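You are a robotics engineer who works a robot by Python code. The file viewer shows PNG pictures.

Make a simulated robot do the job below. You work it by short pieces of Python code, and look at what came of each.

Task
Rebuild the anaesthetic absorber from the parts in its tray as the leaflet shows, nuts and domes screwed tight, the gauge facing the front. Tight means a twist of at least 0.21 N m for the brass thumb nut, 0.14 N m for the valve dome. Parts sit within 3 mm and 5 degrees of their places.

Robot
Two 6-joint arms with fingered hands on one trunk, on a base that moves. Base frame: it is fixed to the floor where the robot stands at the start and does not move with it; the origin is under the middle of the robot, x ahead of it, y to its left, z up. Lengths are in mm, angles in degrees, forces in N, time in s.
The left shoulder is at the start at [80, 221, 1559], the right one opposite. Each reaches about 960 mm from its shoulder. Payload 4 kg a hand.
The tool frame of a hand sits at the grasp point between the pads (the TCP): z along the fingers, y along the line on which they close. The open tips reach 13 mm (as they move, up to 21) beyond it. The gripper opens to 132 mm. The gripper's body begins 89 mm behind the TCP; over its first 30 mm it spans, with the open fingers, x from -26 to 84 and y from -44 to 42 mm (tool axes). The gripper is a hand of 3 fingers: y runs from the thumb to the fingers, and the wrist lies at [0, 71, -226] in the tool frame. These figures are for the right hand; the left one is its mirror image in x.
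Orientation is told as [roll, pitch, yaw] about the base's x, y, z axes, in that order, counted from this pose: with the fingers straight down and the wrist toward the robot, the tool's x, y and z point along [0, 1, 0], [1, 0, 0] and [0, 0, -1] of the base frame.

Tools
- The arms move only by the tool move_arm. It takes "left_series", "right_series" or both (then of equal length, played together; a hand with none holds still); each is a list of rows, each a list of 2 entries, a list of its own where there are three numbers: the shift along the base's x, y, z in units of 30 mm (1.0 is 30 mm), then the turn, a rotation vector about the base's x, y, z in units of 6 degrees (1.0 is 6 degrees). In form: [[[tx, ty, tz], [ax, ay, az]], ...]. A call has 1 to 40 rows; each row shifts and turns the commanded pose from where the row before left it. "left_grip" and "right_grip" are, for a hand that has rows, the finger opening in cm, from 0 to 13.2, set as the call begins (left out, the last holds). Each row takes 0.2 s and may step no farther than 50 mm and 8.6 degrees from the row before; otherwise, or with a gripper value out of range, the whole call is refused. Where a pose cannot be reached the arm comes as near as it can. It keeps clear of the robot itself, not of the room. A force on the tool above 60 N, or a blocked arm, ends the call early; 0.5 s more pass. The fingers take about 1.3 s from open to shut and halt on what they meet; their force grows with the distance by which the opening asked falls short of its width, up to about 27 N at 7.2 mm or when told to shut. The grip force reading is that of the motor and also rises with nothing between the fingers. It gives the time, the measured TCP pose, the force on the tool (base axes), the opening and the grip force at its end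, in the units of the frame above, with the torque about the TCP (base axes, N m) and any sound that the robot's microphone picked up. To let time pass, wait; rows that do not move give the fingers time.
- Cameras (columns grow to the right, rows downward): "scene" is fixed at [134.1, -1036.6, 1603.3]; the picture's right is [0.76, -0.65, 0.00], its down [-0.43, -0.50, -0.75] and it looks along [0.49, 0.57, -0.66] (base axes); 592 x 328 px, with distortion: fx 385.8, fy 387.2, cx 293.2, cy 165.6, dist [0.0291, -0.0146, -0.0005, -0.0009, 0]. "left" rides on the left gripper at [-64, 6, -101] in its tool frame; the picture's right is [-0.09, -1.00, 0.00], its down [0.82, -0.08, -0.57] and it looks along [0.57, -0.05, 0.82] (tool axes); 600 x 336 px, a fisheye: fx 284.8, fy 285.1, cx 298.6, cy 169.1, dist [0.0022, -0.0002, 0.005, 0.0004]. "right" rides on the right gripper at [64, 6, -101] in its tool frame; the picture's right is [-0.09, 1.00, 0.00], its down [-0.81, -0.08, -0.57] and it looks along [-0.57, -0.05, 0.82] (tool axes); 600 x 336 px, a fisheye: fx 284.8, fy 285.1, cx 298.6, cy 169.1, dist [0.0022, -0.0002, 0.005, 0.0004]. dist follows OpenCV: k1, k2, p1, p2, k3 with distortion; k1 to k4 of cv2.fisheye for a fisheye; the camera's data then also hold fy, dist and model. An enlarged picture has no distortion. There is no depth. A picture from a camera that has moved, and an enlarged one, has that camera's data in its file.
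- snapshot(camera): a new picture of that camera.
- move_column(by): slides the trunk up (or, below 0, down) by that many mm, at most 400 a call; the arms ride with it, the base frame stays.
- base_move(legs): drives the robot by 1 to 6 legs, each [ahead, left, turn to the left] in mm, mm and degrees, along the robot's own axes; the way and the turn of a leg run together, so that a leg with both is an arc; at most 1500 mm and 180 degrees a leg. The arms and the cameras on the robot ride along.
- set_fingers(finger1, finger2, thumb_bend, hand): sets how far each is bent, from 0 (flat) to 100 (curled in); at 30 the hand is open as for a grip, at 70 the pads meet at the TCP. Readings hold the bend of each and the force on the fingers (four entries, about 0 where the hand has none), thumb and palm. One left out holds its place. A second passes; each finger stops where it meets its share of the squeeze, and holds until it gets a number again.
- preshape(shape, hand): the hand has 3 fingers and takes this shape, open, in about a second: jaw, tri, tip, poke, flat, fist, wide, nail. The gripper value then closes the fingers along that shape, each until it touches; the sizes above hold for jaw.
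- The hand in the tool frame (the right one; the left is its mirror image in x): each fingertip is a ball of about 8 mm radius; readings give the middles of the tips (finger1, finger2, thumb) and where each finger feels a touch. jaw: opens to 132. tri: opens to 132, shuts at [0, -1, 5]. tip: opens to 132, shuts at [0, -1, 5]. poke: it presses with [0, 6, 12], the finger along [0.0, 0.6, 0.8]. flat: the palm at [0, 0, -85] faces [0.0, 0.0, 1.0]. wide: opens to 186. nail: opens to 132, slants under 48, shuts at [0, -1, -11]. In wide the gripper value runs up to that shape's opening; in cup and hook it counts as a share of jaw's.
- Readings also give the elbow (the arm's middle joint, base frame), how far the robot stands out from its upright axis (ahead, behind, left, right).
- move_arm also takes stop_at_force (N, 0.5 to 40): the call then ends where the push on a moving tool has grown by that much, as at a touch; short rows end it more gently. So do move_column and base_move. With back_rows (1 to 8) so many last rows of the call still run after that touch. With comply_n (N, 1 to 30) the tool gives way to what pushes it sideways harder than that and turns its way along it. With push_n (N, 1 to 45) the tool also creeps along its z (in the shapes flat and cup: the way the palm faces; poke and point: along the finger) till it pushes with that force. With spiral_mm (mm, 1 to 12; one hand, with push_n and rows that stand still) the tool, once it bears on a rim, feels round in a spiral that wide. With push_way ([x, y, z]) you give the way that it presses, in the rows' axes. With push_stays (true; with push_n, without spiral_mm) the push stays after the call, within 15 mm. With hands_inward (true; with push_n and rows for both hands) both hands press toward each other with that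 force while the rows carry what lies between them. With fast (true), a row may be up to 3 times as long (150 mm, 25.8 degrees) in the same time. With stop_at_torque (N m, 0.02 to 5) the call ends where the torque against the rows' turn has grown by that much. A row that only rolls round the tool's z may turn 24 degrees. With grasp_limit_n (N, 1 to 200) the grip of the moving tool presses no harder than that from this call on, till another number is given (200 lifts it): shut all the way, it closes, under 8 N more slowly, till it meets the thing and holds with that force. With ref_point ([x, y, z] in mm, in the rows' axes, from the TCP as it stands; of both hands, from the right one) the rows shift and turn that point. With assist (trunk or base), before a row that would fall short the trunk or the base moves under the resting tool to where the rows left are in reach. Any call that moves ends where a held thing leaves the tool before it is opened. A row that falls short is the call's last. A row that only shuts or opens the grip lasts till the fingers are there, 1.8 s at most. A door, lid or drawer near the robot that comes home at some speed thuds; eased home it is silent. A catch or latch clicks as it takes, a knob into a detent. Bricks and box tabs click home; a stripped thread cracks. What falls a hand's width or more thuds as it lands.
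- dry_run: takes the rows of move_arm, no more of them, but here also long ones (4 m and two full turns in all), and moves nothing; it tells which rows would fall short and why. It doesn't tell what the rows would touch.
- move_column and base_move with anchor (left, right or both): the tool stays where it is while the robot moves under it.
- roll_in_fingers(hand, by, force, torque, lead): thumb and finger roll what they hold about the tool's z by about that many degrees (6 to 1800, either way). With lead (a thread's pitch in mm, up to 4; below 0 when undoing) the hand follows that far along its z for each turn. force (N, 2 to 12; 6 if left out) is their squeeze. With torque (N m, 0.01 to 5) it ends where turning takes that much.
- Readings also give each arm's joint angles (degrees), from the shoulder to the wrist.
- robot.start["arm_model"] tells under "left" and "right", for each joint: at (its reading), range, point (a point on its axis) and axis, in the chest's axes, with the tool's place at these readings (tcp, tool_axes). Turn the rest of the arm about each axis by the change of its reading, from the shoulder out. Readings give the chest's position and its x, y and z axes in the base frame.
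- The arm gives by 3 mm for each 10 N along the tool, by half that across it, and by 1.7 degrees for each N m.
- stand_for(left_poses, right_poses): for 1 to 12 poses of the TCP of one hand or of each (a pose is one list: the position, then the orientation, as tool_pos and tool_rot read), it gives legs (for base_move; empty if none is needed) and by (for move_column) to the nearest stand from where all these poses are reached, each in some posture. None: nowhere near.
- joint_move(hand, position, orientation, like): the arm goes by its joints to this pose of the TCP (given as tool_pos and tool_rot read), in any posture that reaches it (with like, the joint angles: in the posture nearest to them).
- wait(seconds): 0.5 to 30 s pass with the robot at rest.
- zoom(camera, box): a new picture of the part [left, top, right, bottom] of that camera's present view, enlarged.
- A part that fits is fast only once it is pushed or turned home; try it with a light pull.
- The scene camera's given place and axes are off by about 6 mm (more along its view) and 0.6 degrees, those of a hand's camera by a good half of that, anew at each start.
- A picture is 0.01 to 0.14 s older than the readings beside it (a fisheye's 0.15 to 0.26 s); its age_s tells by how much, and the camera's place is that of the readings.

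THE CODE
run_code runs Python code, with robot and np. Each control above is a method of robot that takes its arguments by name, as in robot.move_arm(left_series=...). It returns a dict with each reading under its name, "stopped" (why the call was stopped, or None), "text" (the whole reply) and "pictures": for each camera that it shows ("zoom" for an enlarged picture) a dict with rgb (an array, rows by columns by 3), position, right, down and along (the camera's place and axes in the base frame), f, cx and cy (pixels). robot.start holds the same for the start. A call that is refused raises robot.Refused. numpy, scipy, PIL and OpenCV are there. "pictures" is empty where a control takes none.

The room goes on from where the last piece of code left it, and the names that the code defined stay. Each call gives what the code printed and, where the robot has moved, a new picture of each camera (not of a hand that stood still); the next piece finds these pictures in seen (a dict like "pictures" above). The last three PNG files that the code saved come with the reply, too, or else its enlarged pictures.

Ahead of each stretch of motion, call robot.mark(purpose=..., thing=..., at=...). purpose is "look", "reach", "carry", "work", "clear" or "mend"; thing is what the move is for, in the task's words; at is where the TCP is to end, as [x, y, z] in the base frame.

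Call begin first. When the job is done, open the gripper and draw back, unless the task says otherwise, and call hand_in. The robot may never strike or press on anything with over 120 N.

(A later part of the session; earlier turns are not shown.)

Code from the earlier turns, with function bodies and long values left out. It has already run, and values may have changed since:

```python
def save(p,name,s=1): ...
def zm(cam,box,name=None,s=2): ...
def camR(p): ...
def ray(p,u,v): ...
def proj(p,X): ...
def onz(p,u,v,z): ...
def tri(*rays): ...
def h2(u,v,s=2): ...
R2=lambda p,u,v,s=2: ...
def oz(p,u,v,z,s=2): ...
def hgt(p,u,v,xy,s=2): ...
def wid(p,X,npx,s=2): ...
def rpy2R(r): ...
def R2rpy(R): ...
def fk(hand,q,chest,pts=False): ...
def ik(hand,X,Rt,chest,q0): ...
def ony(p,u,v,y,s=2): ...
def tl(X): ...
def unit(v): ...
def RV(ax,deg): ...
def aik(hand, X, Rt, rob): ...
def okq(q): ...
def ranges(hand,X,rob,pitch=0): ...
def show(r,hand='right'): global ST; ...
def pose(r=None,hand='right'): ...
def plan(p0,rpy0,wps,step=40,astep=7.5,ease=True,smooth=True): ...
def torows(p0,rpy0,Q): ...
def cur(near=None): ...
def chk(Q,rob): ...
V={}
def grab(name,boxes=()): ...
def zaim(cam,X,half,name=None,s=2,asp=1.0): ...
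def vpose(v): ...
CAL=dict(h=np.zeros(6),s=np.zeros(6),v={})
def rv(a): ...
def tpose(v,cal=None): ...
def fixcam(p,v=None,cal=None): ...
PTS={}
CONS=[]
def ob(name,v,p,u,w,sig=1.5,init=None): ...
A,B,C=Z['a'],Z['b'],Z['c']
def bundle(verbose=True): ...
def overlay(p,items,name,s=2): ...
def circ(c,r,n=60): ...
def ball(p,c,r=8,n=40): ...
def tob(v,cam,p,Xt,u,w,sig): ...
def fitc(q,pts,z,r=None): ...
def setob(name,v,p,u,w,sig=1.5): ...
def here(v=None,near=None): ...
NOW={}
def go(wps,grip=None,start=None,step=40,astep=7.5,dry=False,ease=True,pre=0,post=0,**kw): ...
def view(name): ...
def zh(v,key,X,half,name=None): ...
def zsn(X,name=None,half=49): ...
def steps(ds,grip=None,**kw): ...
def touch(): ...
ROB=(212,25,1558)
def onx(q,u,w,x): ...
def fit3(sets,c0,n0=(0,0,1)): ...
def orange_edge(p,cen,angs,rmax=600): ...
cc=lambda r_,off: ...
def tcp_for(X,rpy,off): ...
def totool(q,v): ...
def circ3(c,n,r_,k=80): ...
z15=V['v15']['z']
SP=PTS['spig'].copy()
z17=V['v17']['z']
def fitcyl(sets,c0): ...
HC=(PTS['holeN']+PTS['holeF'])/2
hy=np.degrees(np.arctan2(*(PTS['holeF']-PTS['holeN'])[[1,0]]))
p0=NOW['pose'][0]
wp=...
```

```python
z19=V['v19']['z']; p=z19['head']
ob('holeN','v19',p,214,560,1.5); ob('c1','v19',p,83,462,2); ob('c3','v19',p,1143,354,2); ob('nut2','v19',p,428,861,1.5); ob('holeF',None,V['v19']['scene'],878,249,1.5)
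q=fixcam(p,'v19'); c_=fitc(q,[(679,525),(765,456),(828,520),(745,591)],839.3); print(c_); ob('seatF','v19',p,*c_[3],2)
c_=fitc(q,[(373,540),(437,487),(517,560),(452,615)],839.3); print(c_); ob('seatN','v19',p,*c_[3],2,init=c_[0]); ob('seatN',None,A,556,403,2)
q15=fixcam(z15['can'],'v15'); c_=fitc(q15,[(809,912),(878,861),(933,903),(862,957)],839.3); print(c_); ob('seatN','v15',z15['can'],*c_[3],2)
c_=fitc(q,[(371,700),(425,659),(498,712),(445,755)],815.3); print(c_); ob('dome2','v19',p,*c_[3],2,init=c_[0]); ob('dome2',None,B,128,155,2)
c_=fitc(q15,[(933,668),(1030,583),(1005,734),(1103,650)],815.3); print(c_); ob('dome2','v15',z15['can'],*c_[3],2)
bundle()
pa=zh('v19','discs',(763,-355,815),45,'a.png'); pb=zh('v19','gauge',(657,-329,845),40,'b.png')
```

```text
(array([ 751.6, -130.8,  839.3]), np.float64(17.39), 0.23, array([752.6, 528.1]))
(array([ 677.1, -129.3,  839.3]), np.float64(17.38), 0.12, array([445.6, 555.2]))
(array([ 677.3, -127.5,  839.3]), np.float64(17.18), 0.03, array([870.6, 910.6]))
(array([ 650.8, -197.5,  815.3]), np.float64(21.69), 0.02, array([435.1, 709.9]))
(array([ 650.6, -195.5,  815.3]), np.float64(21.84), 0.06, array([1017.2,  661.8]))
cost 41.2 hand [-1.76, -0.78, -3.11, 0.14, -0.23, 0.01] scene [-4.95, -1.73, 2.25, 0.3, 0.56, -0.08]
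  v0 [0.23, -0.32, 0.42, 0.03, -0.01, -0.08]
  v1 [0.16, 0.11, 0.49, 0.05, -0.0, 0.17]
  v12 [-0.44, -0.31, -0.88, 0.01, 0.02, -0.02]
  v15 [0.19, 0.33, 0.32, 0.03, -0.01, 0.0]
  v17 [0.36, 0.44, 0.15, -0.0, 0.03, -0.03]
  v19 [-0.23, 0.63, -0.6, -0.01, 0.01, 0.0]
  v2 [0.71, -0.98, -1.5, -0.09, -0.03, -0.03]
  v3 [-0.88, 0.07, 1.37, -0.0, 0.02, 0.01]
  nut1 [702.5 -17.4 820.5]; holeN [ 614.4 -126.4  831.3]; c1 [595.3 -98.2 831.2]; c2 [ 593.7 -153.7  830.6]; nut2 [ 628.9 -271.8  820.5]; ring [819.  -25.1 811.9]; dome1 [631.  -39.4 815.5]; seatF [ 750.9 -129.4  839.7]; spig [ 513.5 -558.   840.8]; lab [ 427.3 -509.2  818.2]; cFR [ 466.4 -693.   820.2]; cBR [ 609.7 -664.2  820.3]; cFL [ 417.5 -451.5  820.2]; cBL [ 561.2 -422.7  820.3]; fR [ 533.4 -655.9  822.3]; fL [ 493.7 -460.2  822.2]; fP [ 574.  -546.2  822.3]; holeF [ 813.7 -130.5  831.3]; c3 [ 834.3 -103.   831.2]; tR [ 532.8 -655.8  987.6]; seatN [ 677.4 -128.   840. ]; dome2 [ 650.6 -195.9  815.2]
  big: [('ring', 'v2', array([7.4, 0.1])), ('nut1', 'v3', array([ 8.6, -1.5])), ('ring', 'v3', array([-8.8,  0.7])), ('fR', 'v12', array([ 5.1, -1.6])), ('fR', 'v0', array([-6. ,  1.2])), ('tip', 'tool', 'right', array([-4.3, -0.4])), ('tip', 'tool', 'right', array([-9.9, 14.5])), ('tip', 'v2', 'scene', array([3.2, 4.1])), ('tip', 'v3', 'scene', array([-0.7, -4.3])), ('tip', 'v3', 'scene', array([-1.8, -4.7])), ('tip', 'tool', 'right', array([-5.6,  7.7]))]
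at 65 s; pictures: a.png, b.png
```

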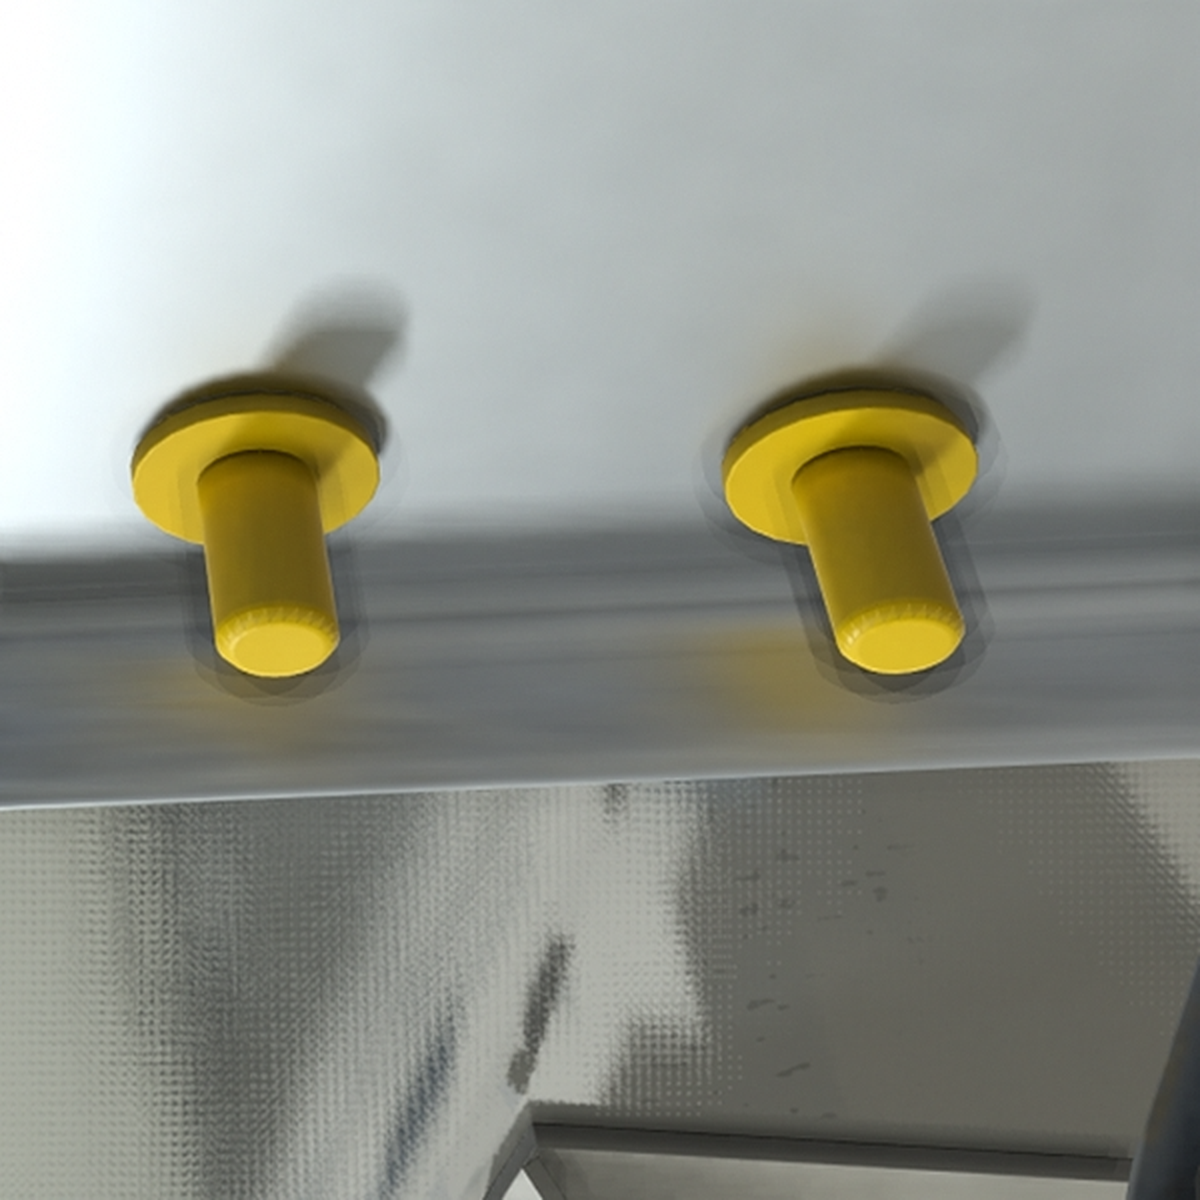

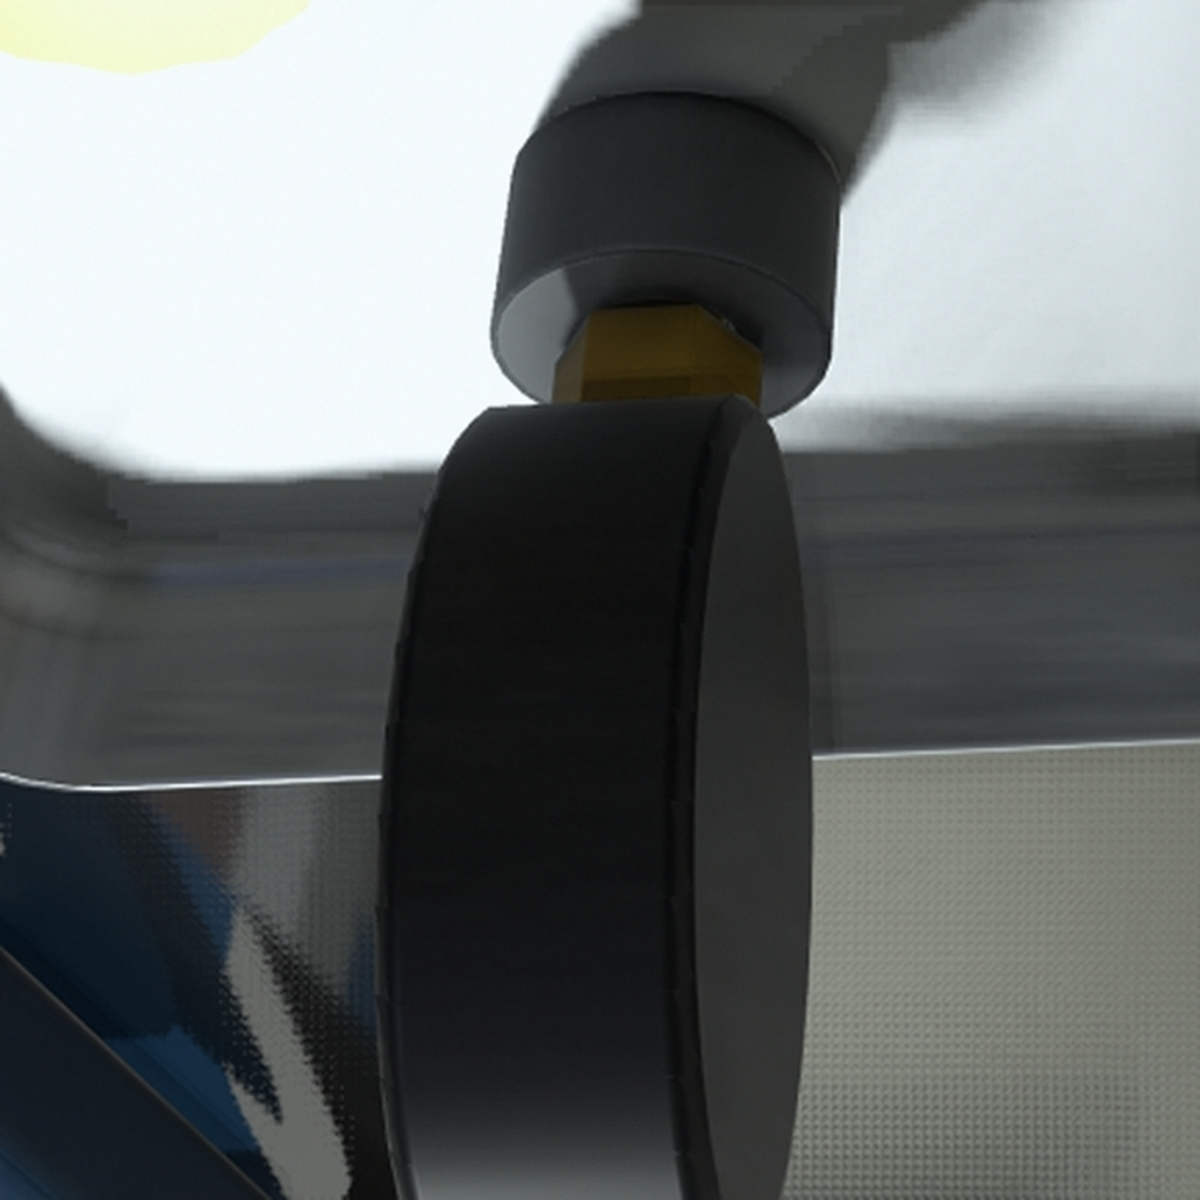

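```python
ob('disc1','v19',z19['discs'],278,648,3,init=(733,-352,826)); ob('disc1',None,B,728,277,1.5); ob('disc1','v17',z17['can'],481,933,2)
ob('disc2','v19',z19['discs'],900,645,3,init=(792,-359,826)); ob('disc2',None,B,910,196,1.5); ob('disc2','v17',z17['can'],388,965,2)
NOW['pose']=here('v19',0)
r=go([((713.0,-128.6,846),(0,0,-1.2))],step=6,grip=11.6,ease=False,stop_at_force=4)
r=steps([0,0,0],push_n=5); touch()
r=steps([0,0,0,0,0],grip=8.5,push_n=5); touch()
view('v20'); p=zh('v20','head',HC,200,'a.png'); V['v20']['scene']=zsn(HC+[0,0,15],'b.png')
```

```text
t 66.4 stopped: None
  tool_pos [713.6, -127.1, 844.9] | tool_rot [0.0, 0.3, -1.4] | wrist_force [0.3, 0.2, 1.1] | wrist_torque [0.02, 0.03, 0.01] | grip_width 115.3 | grasp_force 0.1 | finger forces [0.0, 0.1, 0.0, 0.0, 0.0, 0.1] | fingertips [[12.5, 65.9, 4.7], [-11.3, 65.8, 4.1], [-0.2, -67.2, 3.5]] | joint angles [-7.6, 25.1, 0.0, 43.1, 6.1, -107.8, 8.8]
  >> right joints allow a turn about the tool's z of: [160.0, -180.0]
  cmd [ 713.  -128.6  846.     0.     0.    -1.2]
t 67.6 stopped: None
  tool_pos [713.7, -127.1, 842.3] | tool_rot [0.0, -0.4, -1.1] | wrist_force [-0.3, -0.5, 4.9] | wrist_torque [0.01, -0.17, -0.12] | grip_width 115.2 | grasp_force 0.2 | finger forces [3.1, 0.9, 0.0, 0.0, 1.3, 0.1] | fingertips [[12.5, 65.9, 4.7], [-11.3, 65.8, 4.1], [-0.2, -67.2, 3.5]] | joint angles [-7.7, 25.1, 0.0, 42.4, 5.9, -106.5, 8.5]
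  >> right joints allow a turn about the tool's z of: [160.0, -180.0]
  touch [[11.1, 70.7, 13.0], [-12.0, 70.2, 13.3], [0.3, -67.4, 11.8]] mean force [-0.66, -0.44, 3.08]
t 68.9 stopped: None
  tool_pos [714.5, -127.7, 842.0] | tool_rot [0.0, -0.5, -0.9] | wrist_force [-2.8, 0.8, 7.5] | wrist_torque [-0.01, -0.34, 0.0] | grip_width 99.1 | grasp_force 26.8 | finger forces [15.8, 15.5, 0.0, 0.1, 30.0, 0.1] | fingertips [[12.0, 57.7, 6.4], [-12.0, 58.0, 6.2], [0.3, -57.3, 3.2]] | joint angles [-7.7, 24.8, 0.0, 43.1, 5.8, -106.8, 8.4]
  >> right joints allow a turn about the tool's z of: [160.0, -180.0]
  touch [[9.7, 55.6, 8.2], [-9.5, 55.3, 7.2], [0.6, -53.5, 4.9]] mean force [-1.67, -0.27, 6.89]
v20 pose [ 713.2 -127.4  843.1] [-0.  -0.5 -0.9]
at 69 s; pictures: scene, right, a.png, b.png
```

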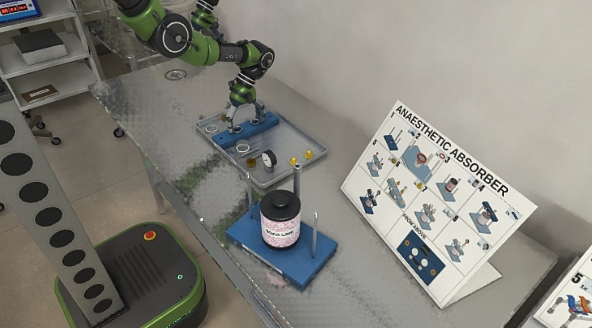

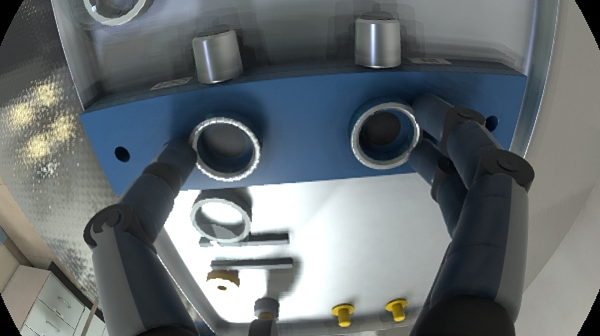

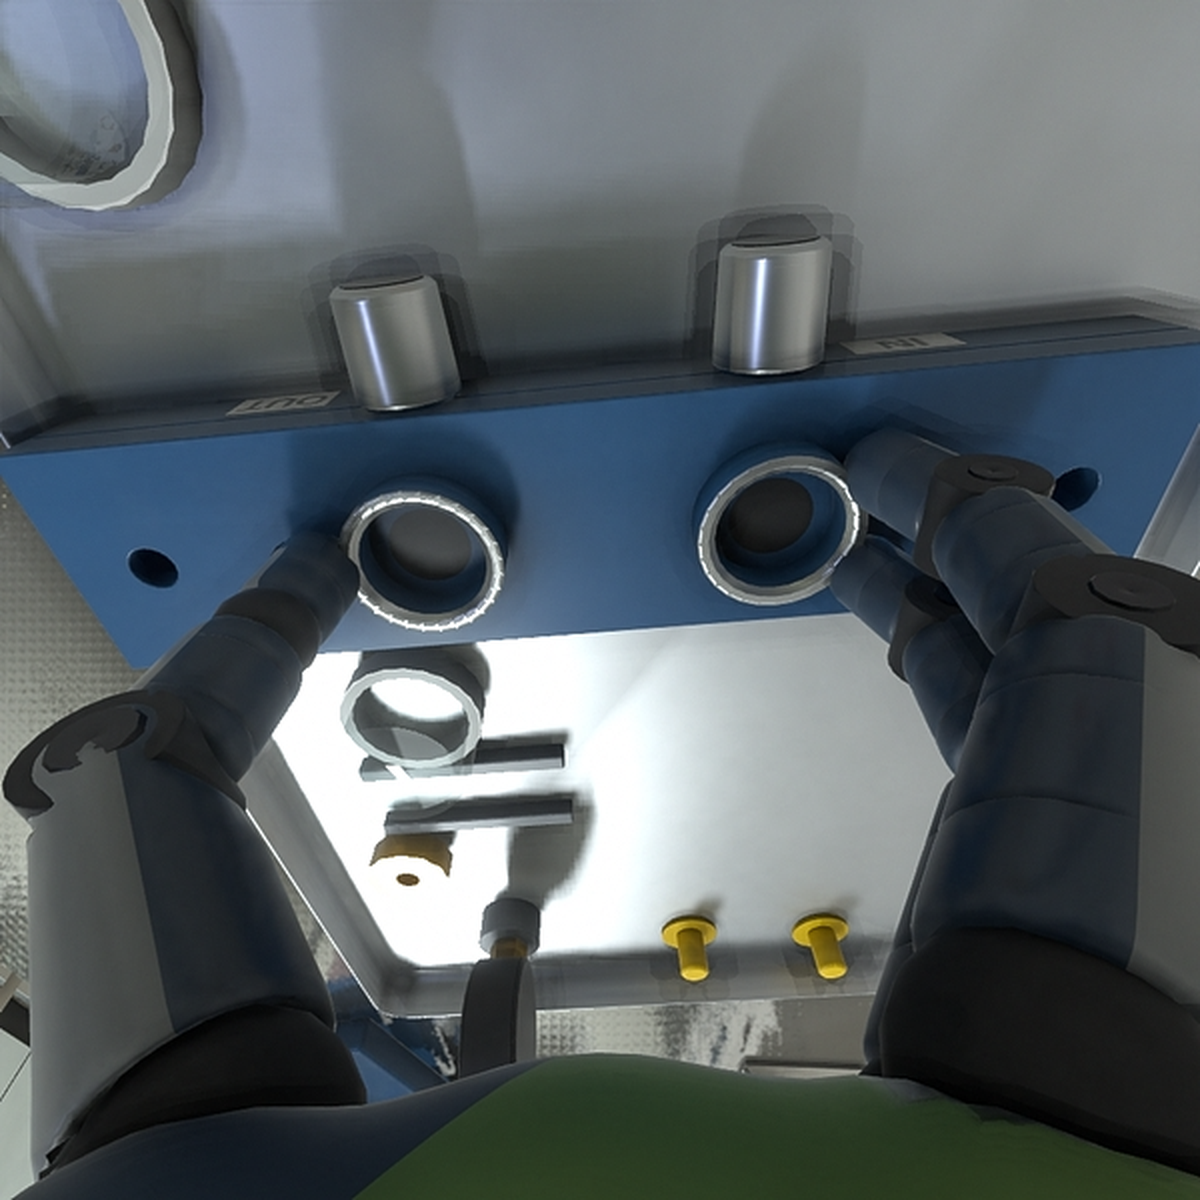

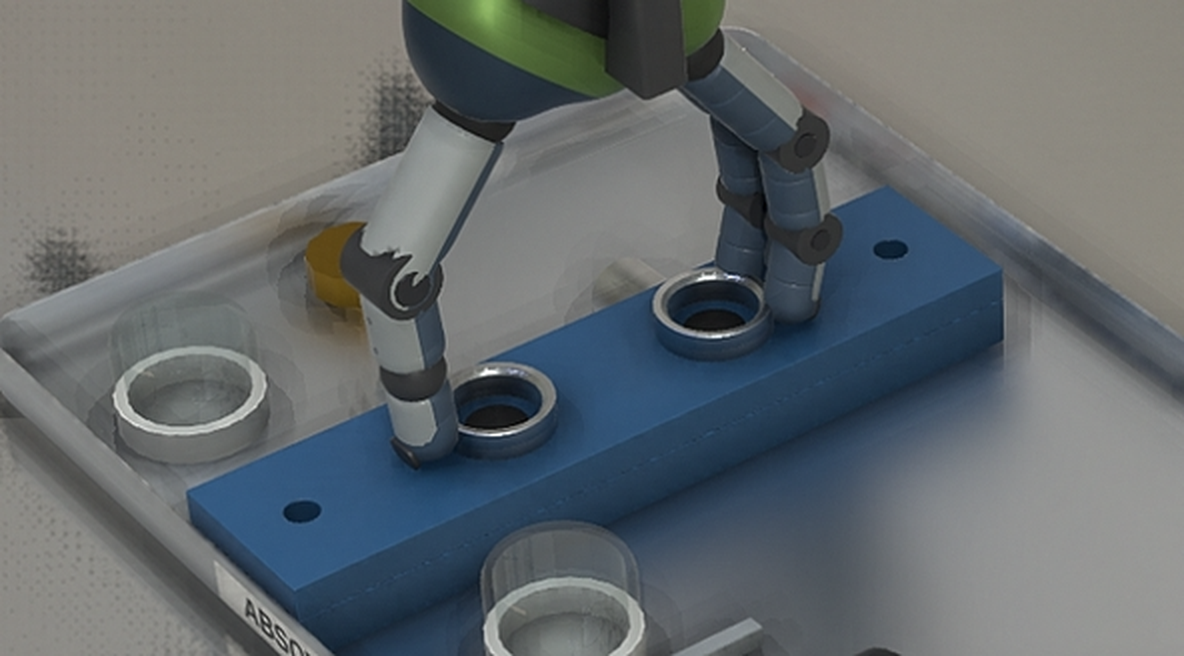

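```python
NOW['pose']=here('v20',0)
robot.mark(purpose='carry',thing='absorber head',at=[513.5,-558,984])
r=steps([3,5,6,6,0,0,0]); touch()
view('v21'); p=zh('v21','head',pose()[0]+[0,0,-12],200,'a.png'); V['v21']['scene']=zsn(HC+[0,0,25],'b.png')
```

```text
t 70.6 stopped: stopped in row 7 (right hand): the held thing left the tool; the commanded pose is now the measured one
  tool_pos [713.8, -128.4, 861.4] | tool_rot [0.0, 0.0, -0.9] | wrist_force [0.1, -0.1, 0.0] | wrist_torque [0.0, 0.0, 0.01] | grip_width 84.0 | grasp_force 0.1 | finger forces [0.0, 0.1, 0.1, 0.1, 0.0, 0.0] | fingertips [[12.2, 50.3, 5.0], [-12.1, 50.0, 4.7], [-0.2, -51.1, 4.0]] | joint angles [-7.7, 22.9, 0.0, 49.5, 6.0, -111.7, 8.9]
  >> right joints allow a turn about the tool's z of: [160.0, -180.0] / stopped in row 7 (right hand): the held thing left the tool; the commanded pose is now the measured one
  touch None mean force [0.72, 0.28, -1.59]
v21 pose [ 713.2 -128.2  861.4] [ 0.  -0.  -0.9]
at 71 s; pictures: scene, right, a.png, b.png
```

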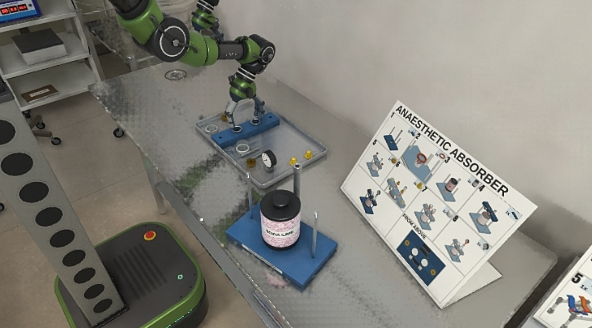

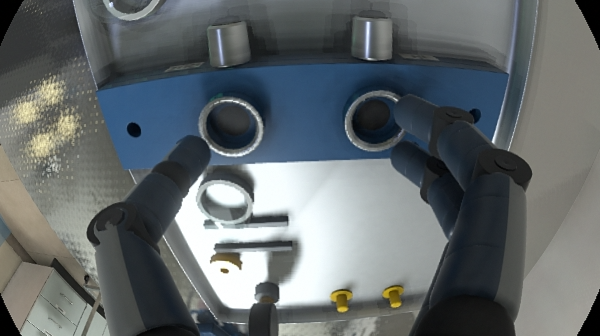

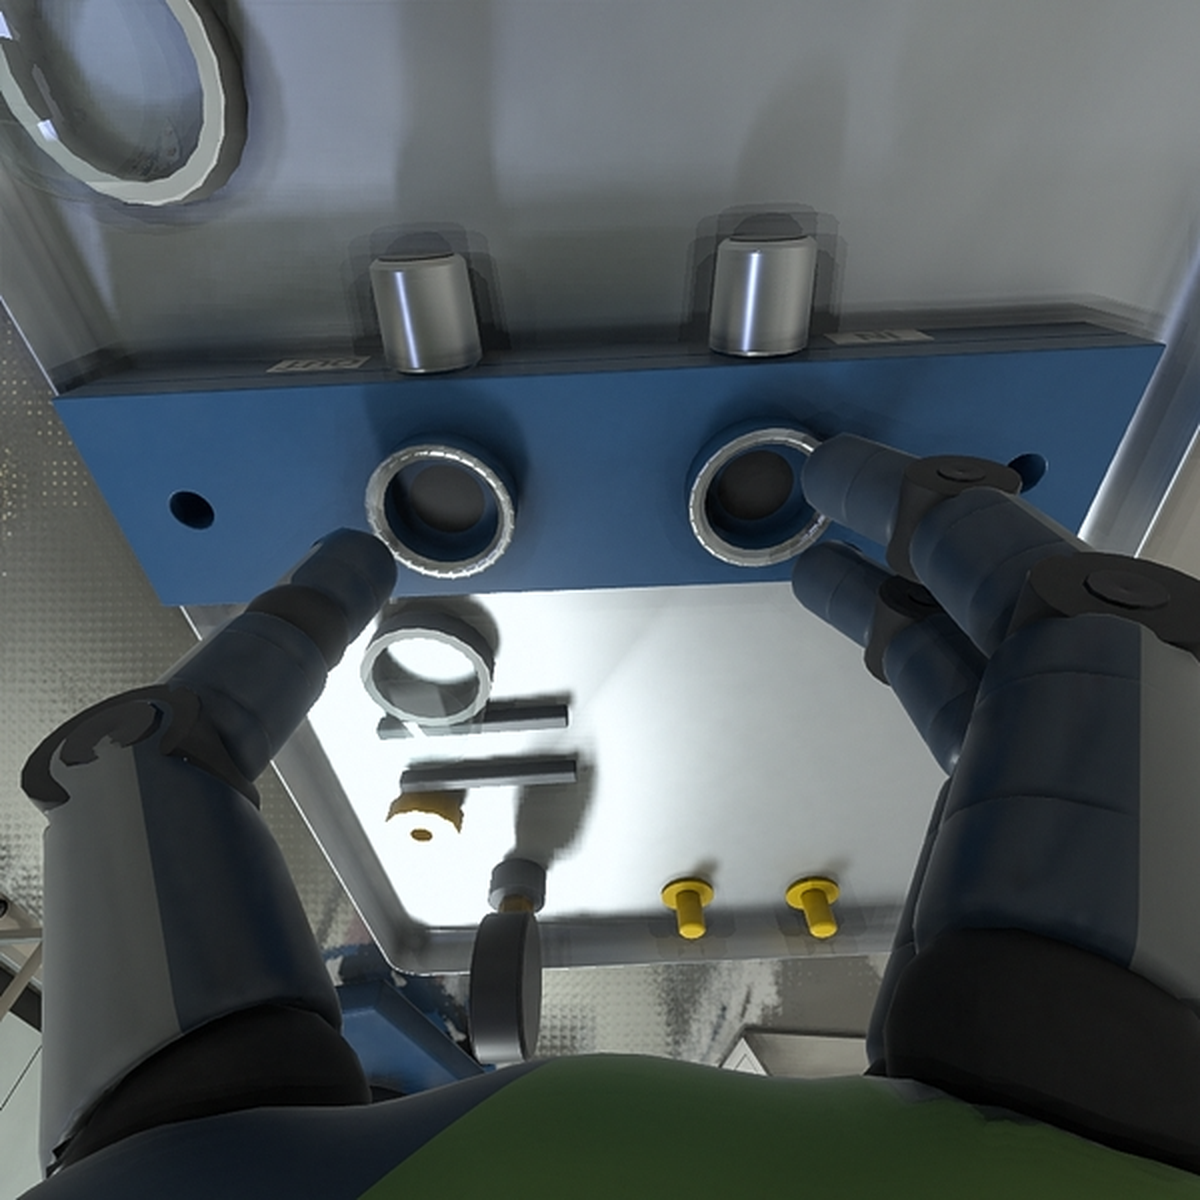

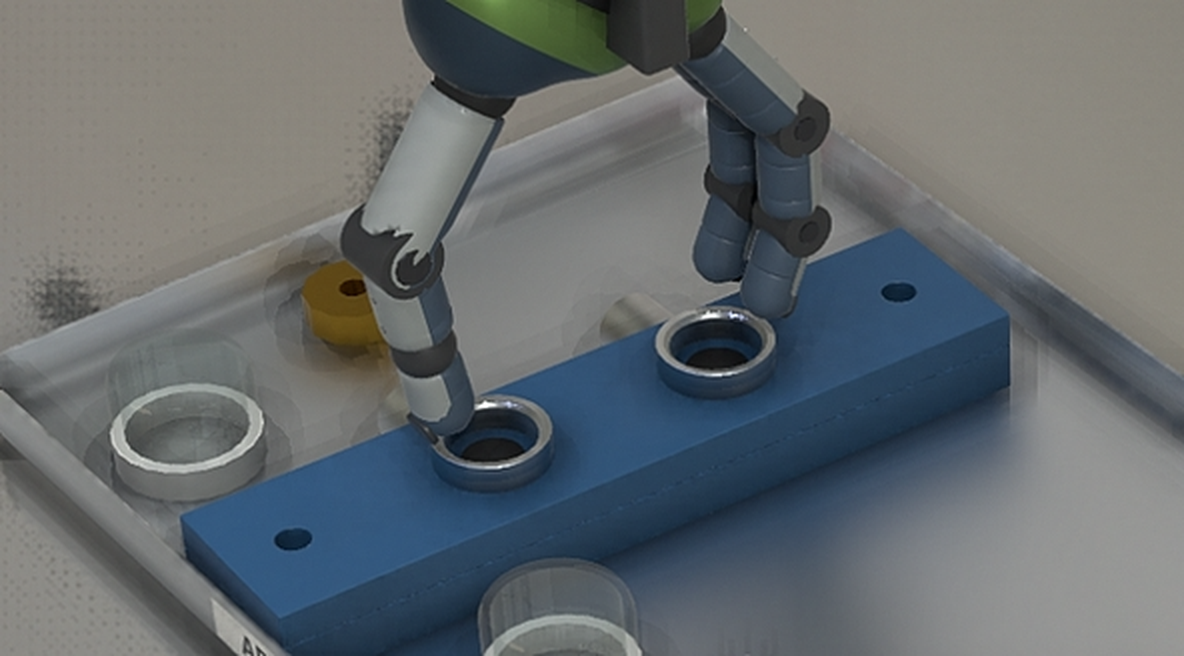

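```python
z21=V['v21']['z']; p=z21['head']; s21=V['v21']['scene']
ob('nut2','v21',p,421,834,1.5); ob('disc1','v21',p,692,931,2); ob('disc2','v21',p,825,930,2)
ob('hN2','v21',p,192,510,1.5,init=(614,-123,831)); ob('hN2',None,s21,293,539,1.5); ob('hF2',None,s21,898,292,1.5,init=(814,-132,831)); ob('hF2','v21',p,1026,471,4)
ob('c1b','v21',p,54,399,2,init=(595,-95,831)); ob('c1b',None,s21,181,517,2); ob('c3b','v21',p,1164,343,2,init=(835,-105,831)); ob('c3b',None,s21,904,229,2)
CONS.append(lambda P:np.array([P['hN2'][2]-P['holeN'][2],P['hF2'][2]-P['holeN'][2]])/0.3)
bundle(False); print({k:PTS[k] for k in ['hN2','hF2','c1b','c3b','disc1','disc2']},CAL['v']['v21'].round(2))
HC=(PTS['hN2']+PTS['hF2'])/2; hy=np.degrees(np.arctan2(*(PTS['hF2']-PTS['hN2'])[[1,0]])); print(HC,hy,np.degrees(np.arctan2(*(PTS['c3b']-PTS['c1b'])[[1,0]])))
q=fixcam(p,'v21'); eu=np.array([np.cos(np.radians(hy)),np.sin(np.radians(hy)),0]); ef=np.array([-eu[1],eu[0],0])
for n,uv in dict(pN_l=(370,268),pN_r=(466,262),pF_l=(717,246),pF_r=(814,244)).items():
    X=oz(q,*uv,818.3)-HC; print(n,round(X@eu,1),round(X@ef,1))
gy=hy+90-17; T=HC-11.6*eu; T[2]=825; print(T,gy)
NOW['pose']=here('v21',0)
go([((T[0],T[1],872),(0,0,35)),((T[0],T[1],856),(0,0,gy))],dry=True)
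```

```text
{'hN2': array([ 614.7, -121.6,  830.9]), 'hF2': array([ 814.2, -133.5,  830.9]), 'c1b': array([597.1, -92.9, 830.4]), 'c3b': array([ 836.6, -107.7,  829.5]), 'disc1': array([ 735.1, -350.1,  825.1]), 'disc2': array([ 794.5, -356.2,  825. ])} [-0.8 -0.8  0.5 -0.   0.  -0. ]
[ 714.5 -127.6  830.9] -3.413480410718598 -3.526421428944064
pN_l -47.1 48.2
pN_r -26.3 48.3
pF_l 26.9 48.7
pF_r 47.3 48.0
[ 702.9 -126.9  825. ] 69.58651958928141
[ 711. -129.  864.    0.   -0.    3.] [  -8.   23.    0.   50.    4. -112.    6.] 682 
[ 708. -128.  867.    0.   -0.   10.] [  -9.   22.    0.   52.   -0. -114.   -0.] 678 <<<
[ 706. -128.  870.    0.   -0.   17.] [ -10.   21.    0.   54.   -4. -114.   -7.] 675 <<<
[ 704. -127.  871.    0.   -0.   24.] [ -11.   20.    0.   55.   -9. -114.  -13.] 671 <<<
[ 703. -127.  872.    0.   -0.   31.] [ -12.   20.    0.   56.  -13. -114.  -19.] 668 <<<
[ 703. -127.  872.    0.    0.   38.] [ -13.   19.    0.   57.  -17. -112.  -26.] 666 
[ 703. -127.  870.    0.    0.   45.] [ -14.   18.    0.   58.  -20. -111.  -32.] 664 
[ 703. -127.  868.    0.    0.   52.] [ -15.   17.    0.   59.  -24. -108.  -38.] 663 
[ 703. -127.  864.    0.    0.   59.] [ -16.   17.    0.   59.  -27. -105.  -43.] 661 
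[ 703. -127.  859.    0.    0.   66.] [ -17.   16.    0.   59.  -30. -102.  -49.] 661 
[ 703. -127.  856.    0.    0.   70.] [ -17.   15.    0.   60.  -31. -100.  -51.] 660 
11 every row is in reach
right fingertips at the last pose, as now bent (base frame): [[709.0, -74.0, 851.0], [732.0, -83.0, 851.0], [685.0, -173.0, 852.0]]
at 71 s; pictures: scene
```

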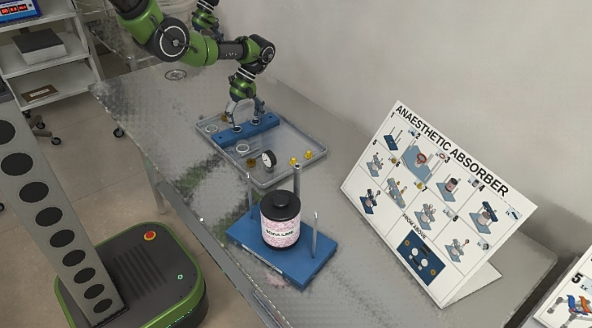

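```python
robot.mark(purpose='mend',thing='absorber head',at=list(T))
r=go([((T[0]+3,T[1],863),(0,0,35)),((T[0],T[1],854),(0,0,gy))],grip=7.6)
view('v22'); p=zh('v22','head',HC,170,'a.png')
```

```text
t 73.7 stopped: None
  tool_pos [703.2, -125.7, 853.4] | tool_rot [0.0, -0.3, 69.6] | wrist_force [0.8, 0.2, -1.0] | wrist_torque [0.03, 0.05, 0.01] | grip_width 75.5 | grasp_force 0.0 | finger forces [0.0, 0.0, 0.0, 0.0, 0.0, 0.0] | fingertips [[12.1, 46.6, 4.9], [-11.4, 45.8, 5.6], [0.3, -46.8, 4.2]] | joint angles [-17.2, 15.3, 0.0, 59.4, -30.9, -100.1, -50.8]
  >> right joints allow a turn about the tool's z of: [230.0, -110.0]
  cmd [ 702.9 -126.9  854.     0.     0.    69.6]
v22 pose [ 702.2 -125.9  854.2] [ 0.  -0.2 69.6]
at 74 s; pictures: scene, right, a.png
```

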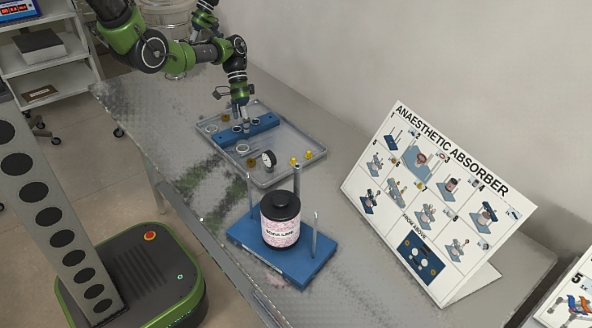

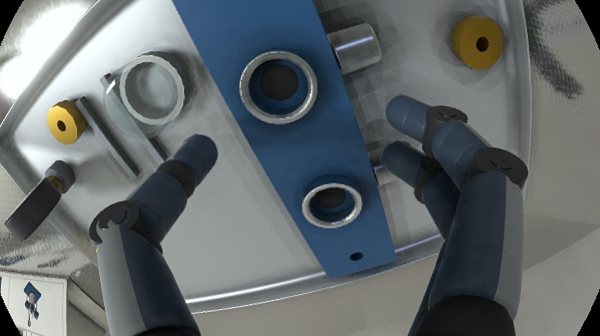

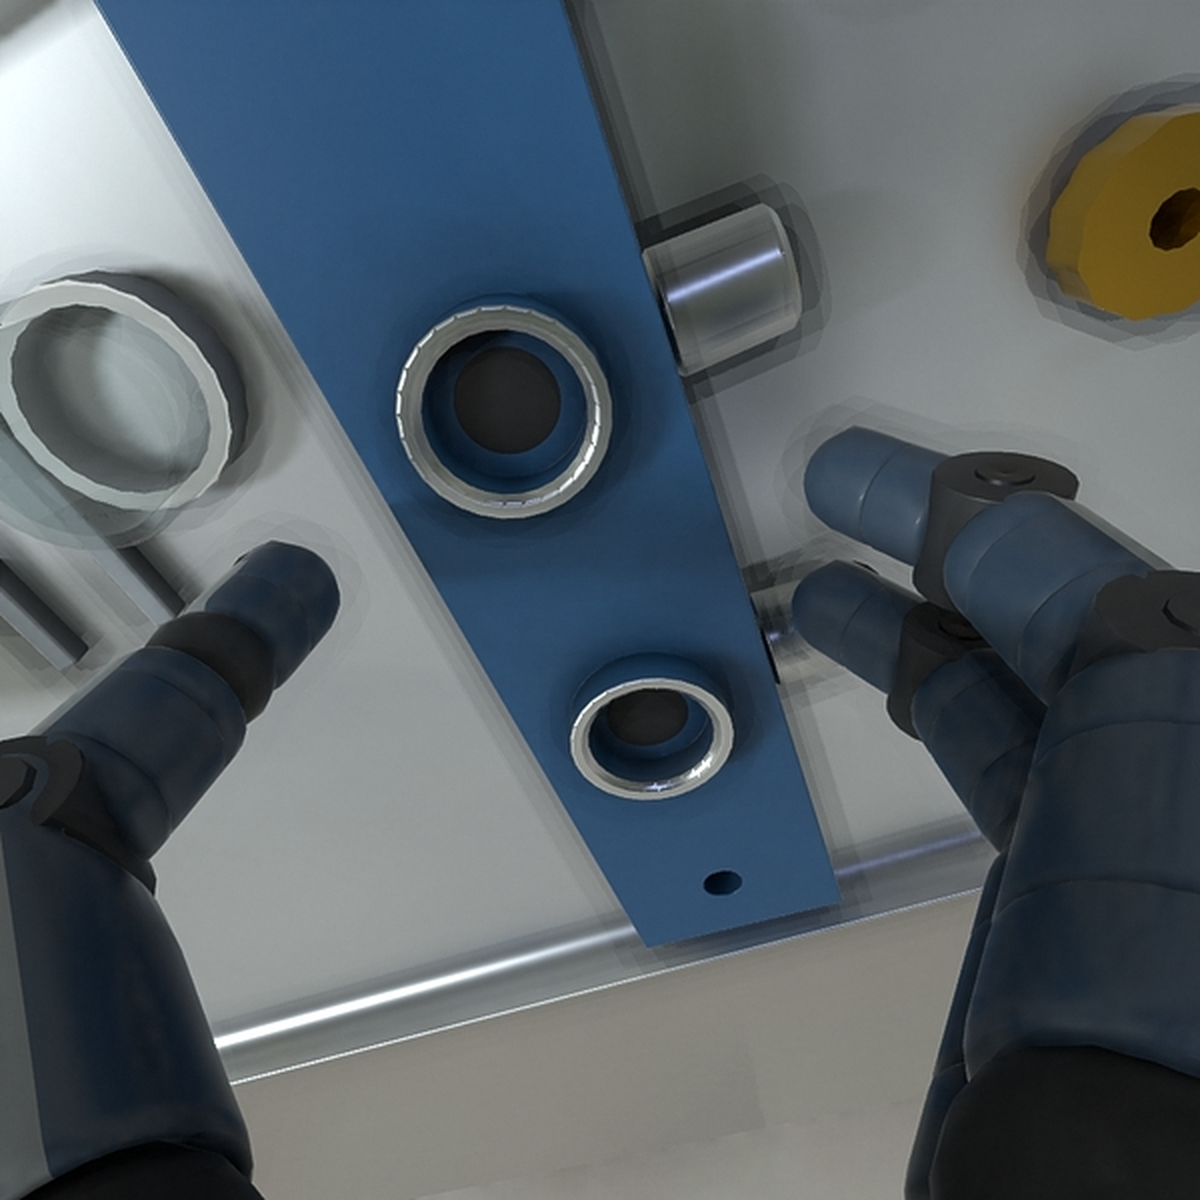

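```python
p=V['v22']['z']['head']; q=fixcam(p,'v22')
sN=fitc(q,[(396,410),(502,305),(611,415),(505,519)],839.3); sF=fitc(q,[(570,742),(655,678),(734,733),(652,800)],839.3); hF=oz(q,722,883,831); print(sN,sF,hF)
c0=(sN[0]+sF[0])/2; eu=unit(np.r_[(hF-sN[0])[:2],0]); ef=np.array([-eu[1],eu[0],0]); print(c0,np.degrees(np.arctan2(eu[1],eu[0])))
X,R=tpose('v22')
print('tcp',((X-c0)@eu).round(1),((X-c0)@ef).round(1))
for t in V['v22']['tips']: d=X+R@t-c0; print(round(d@eu,1),round(d@ef,1))
```

```text
(array([ 678.3, -124.9,  839.3]), np.float64(17.09), 0.07, array([503.9, 420.7])) (array([ 752.8, -129.4,  839.3]), np.float64(17.27), 0.02, array([651.7, 742.8])) [ 814.7 -133.4  831. ]
[ 715.6 -127.2  839.3] -3.551437574024403
tcp -13.4 0.4
-11.4 48.6
10.8 41.0
-27.2 -44.3
at 74 s; pictures: none, as the robot has not moved
```

```python
d=1.6*eu-0.8*ef
r=steps([list(d+[0,0,-5]),-5,-5,-5,-5,-4],stop_at_force=4); touch()
r=steps([0],grip=3.5); touch()
view('v23'); p=zh('v23','head',HC,170,'a.png')
```

```text
t 75.6 stopped: None
  tool_pos [704.0, -126.8, 824.2] | tool_rot [0.0, -0.2, 69.6] | wrist_force [0.4, -1.1, 0.1] | wrist_torque [0.0, 0.02, 0.01] | grip_width 75.5 | grasp_force 0.1 | finger forces [0.0, 0.0, 0.1, 0.0, 0.0, 0.0] | fingertips [[12.1, 46.6, 4.9], [-11.4, 45.8, 5.6], [0.3, -46.8, 4.2]] | joint angles [-17.0, 18.4, 0.0, 49.5, -30.6, -94.2, -47.5]
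  >> right joints allow a turn about the tool's z of: [230.0, -110.0]
  touch None mean force None
t 76.7 stopped: None
  tool_pos [703.8, -126.7, 823.8] | tool_rot [0.1, -0.3, 69.7] | wrist_force [0.4, -1.0, -0.1] | wrist_torque [0.11, -0.02, 0.12] | grip_width 53.2 | grasp_force 27.0 | finger forces [11.5, 13.8, 0.0, 0.0, 26.2, 0.0] | fingertips [[11.2, 31.9, 4.7], [-12.3, 39.5, 5.2], [0.0, -33.0, 4.1]] | joint angles [-17.0, 18.3, 0.0, 49.8, -30.6, -94.0, -47.6]
  >> right joints allow a turn about the tool's z of: [230.0, -110.0]
  touch [[10.6, 28.1, 4.6], [-13.0, 34.0, 5.3], [1.7, -27.9, 4.2]] mean force [0.25, -0.11, 0.15]
v23 pose [ 703.  -126.9  824.7] [ 0.1 -0.3 69.8]
at 77 s; pictures: scene, right, a.png
```

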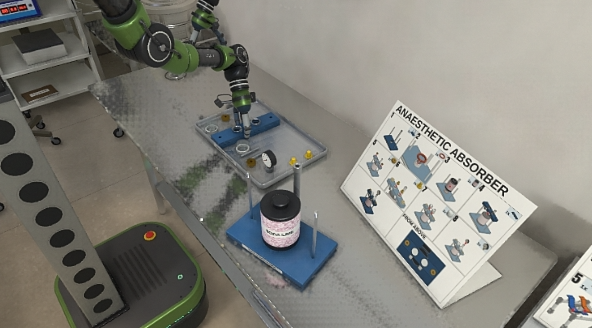

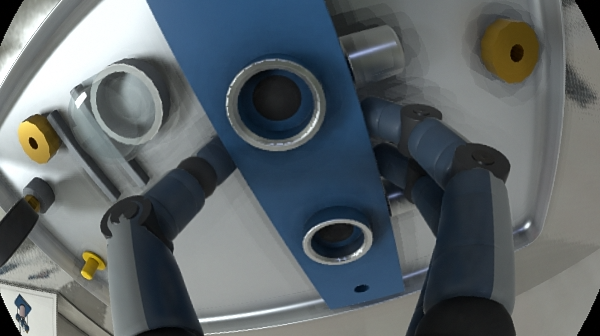

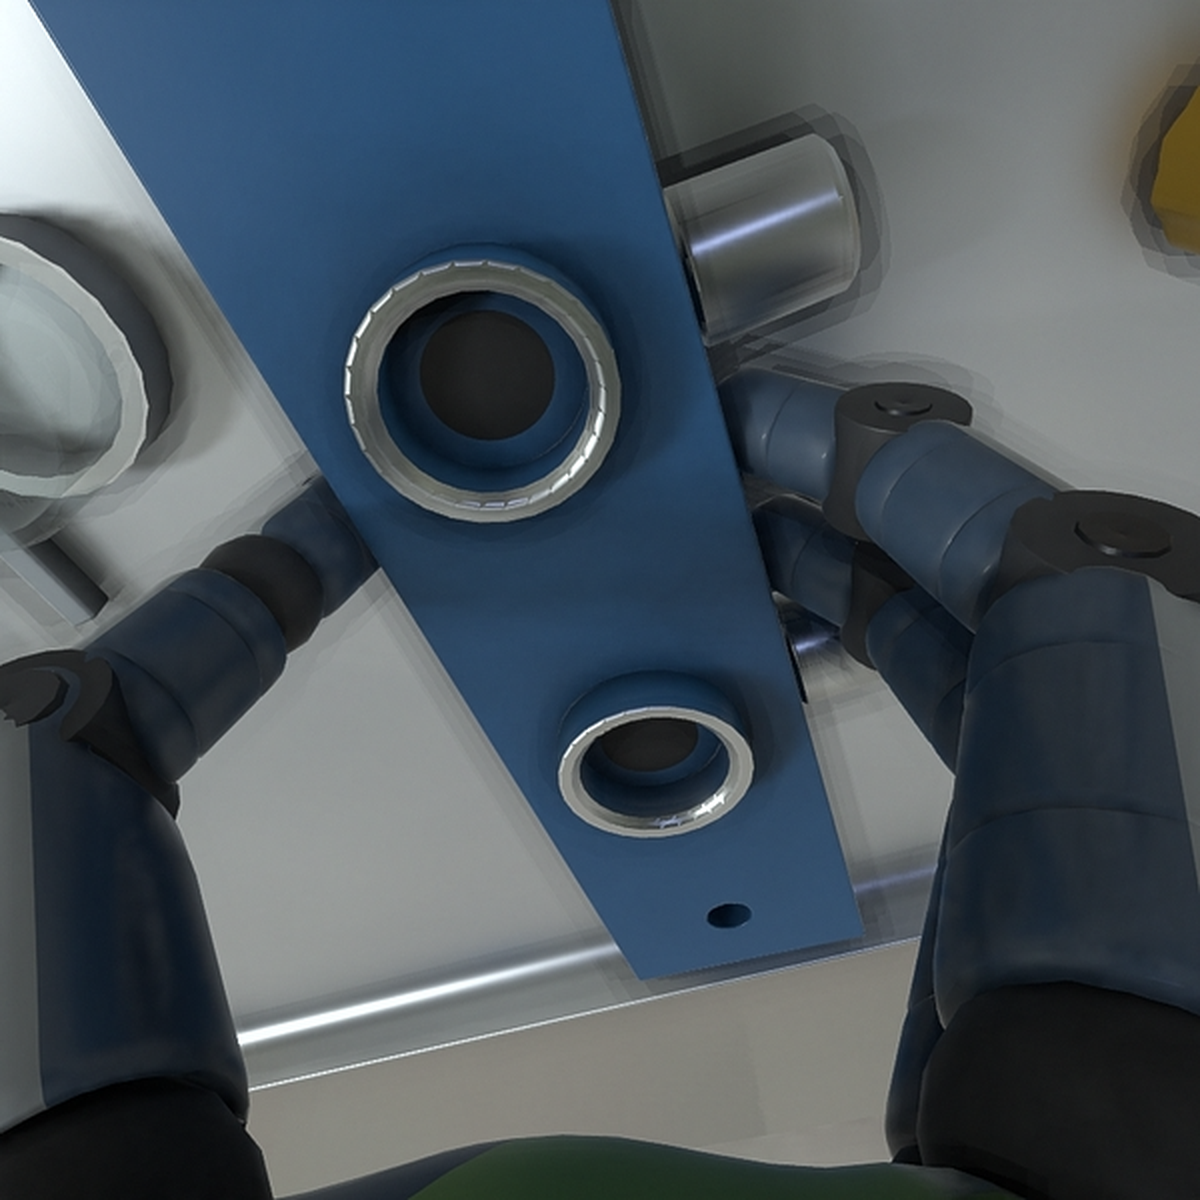

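```python
robot.mark(purpose='carry',thing='absorber head',at=[515,-569,965])
r=steps([4,8,12,14,12,0,0]); touch()
view('v24'); p=zh('v24','head',pose()[0]+[10,0,7],170,'a.png'); V['v24']['scene']=zsn(HC+[0,0,50],'b.png')
```

```text
t 78.2 stopped: None
  tool_pos [704.4, -125.2, 874.7] | tool_rot [0.2, -0.1, 69.6] | wrist_force [-0.8, 0.1, -5.6] | wrist_torque [0.0, 0.09, -0.02] | grip_width 52.5 | grasp_force 26.7 | finger forces [11.9, 13.9, 0.1, 0.0, 25.8, 0.0] | fingertips [[11.2, 31.9, 4.7], [-12.0, 37.4, 6.1], [-1.0, -33.7, 2.9]] | joint angles [-17.1, 14.2, 0.0, 64.8, -31.4, -103.7, -53.1]
  >> right joints allow a turn about the tool's z of: [50.0, -110.0]
  touch [[10.2, 27.5, 5.1], [-13.1, 33.5, 6.4], [1.1, -27.8, 2.6]] mean force [-0.25, -0.13, -5.28]
v24 pose [ 704.3 -125.4  875.1] [ 0.2 -0.1 69.6]
at 78 s; pictures: scene, right, a.png, b.png
```

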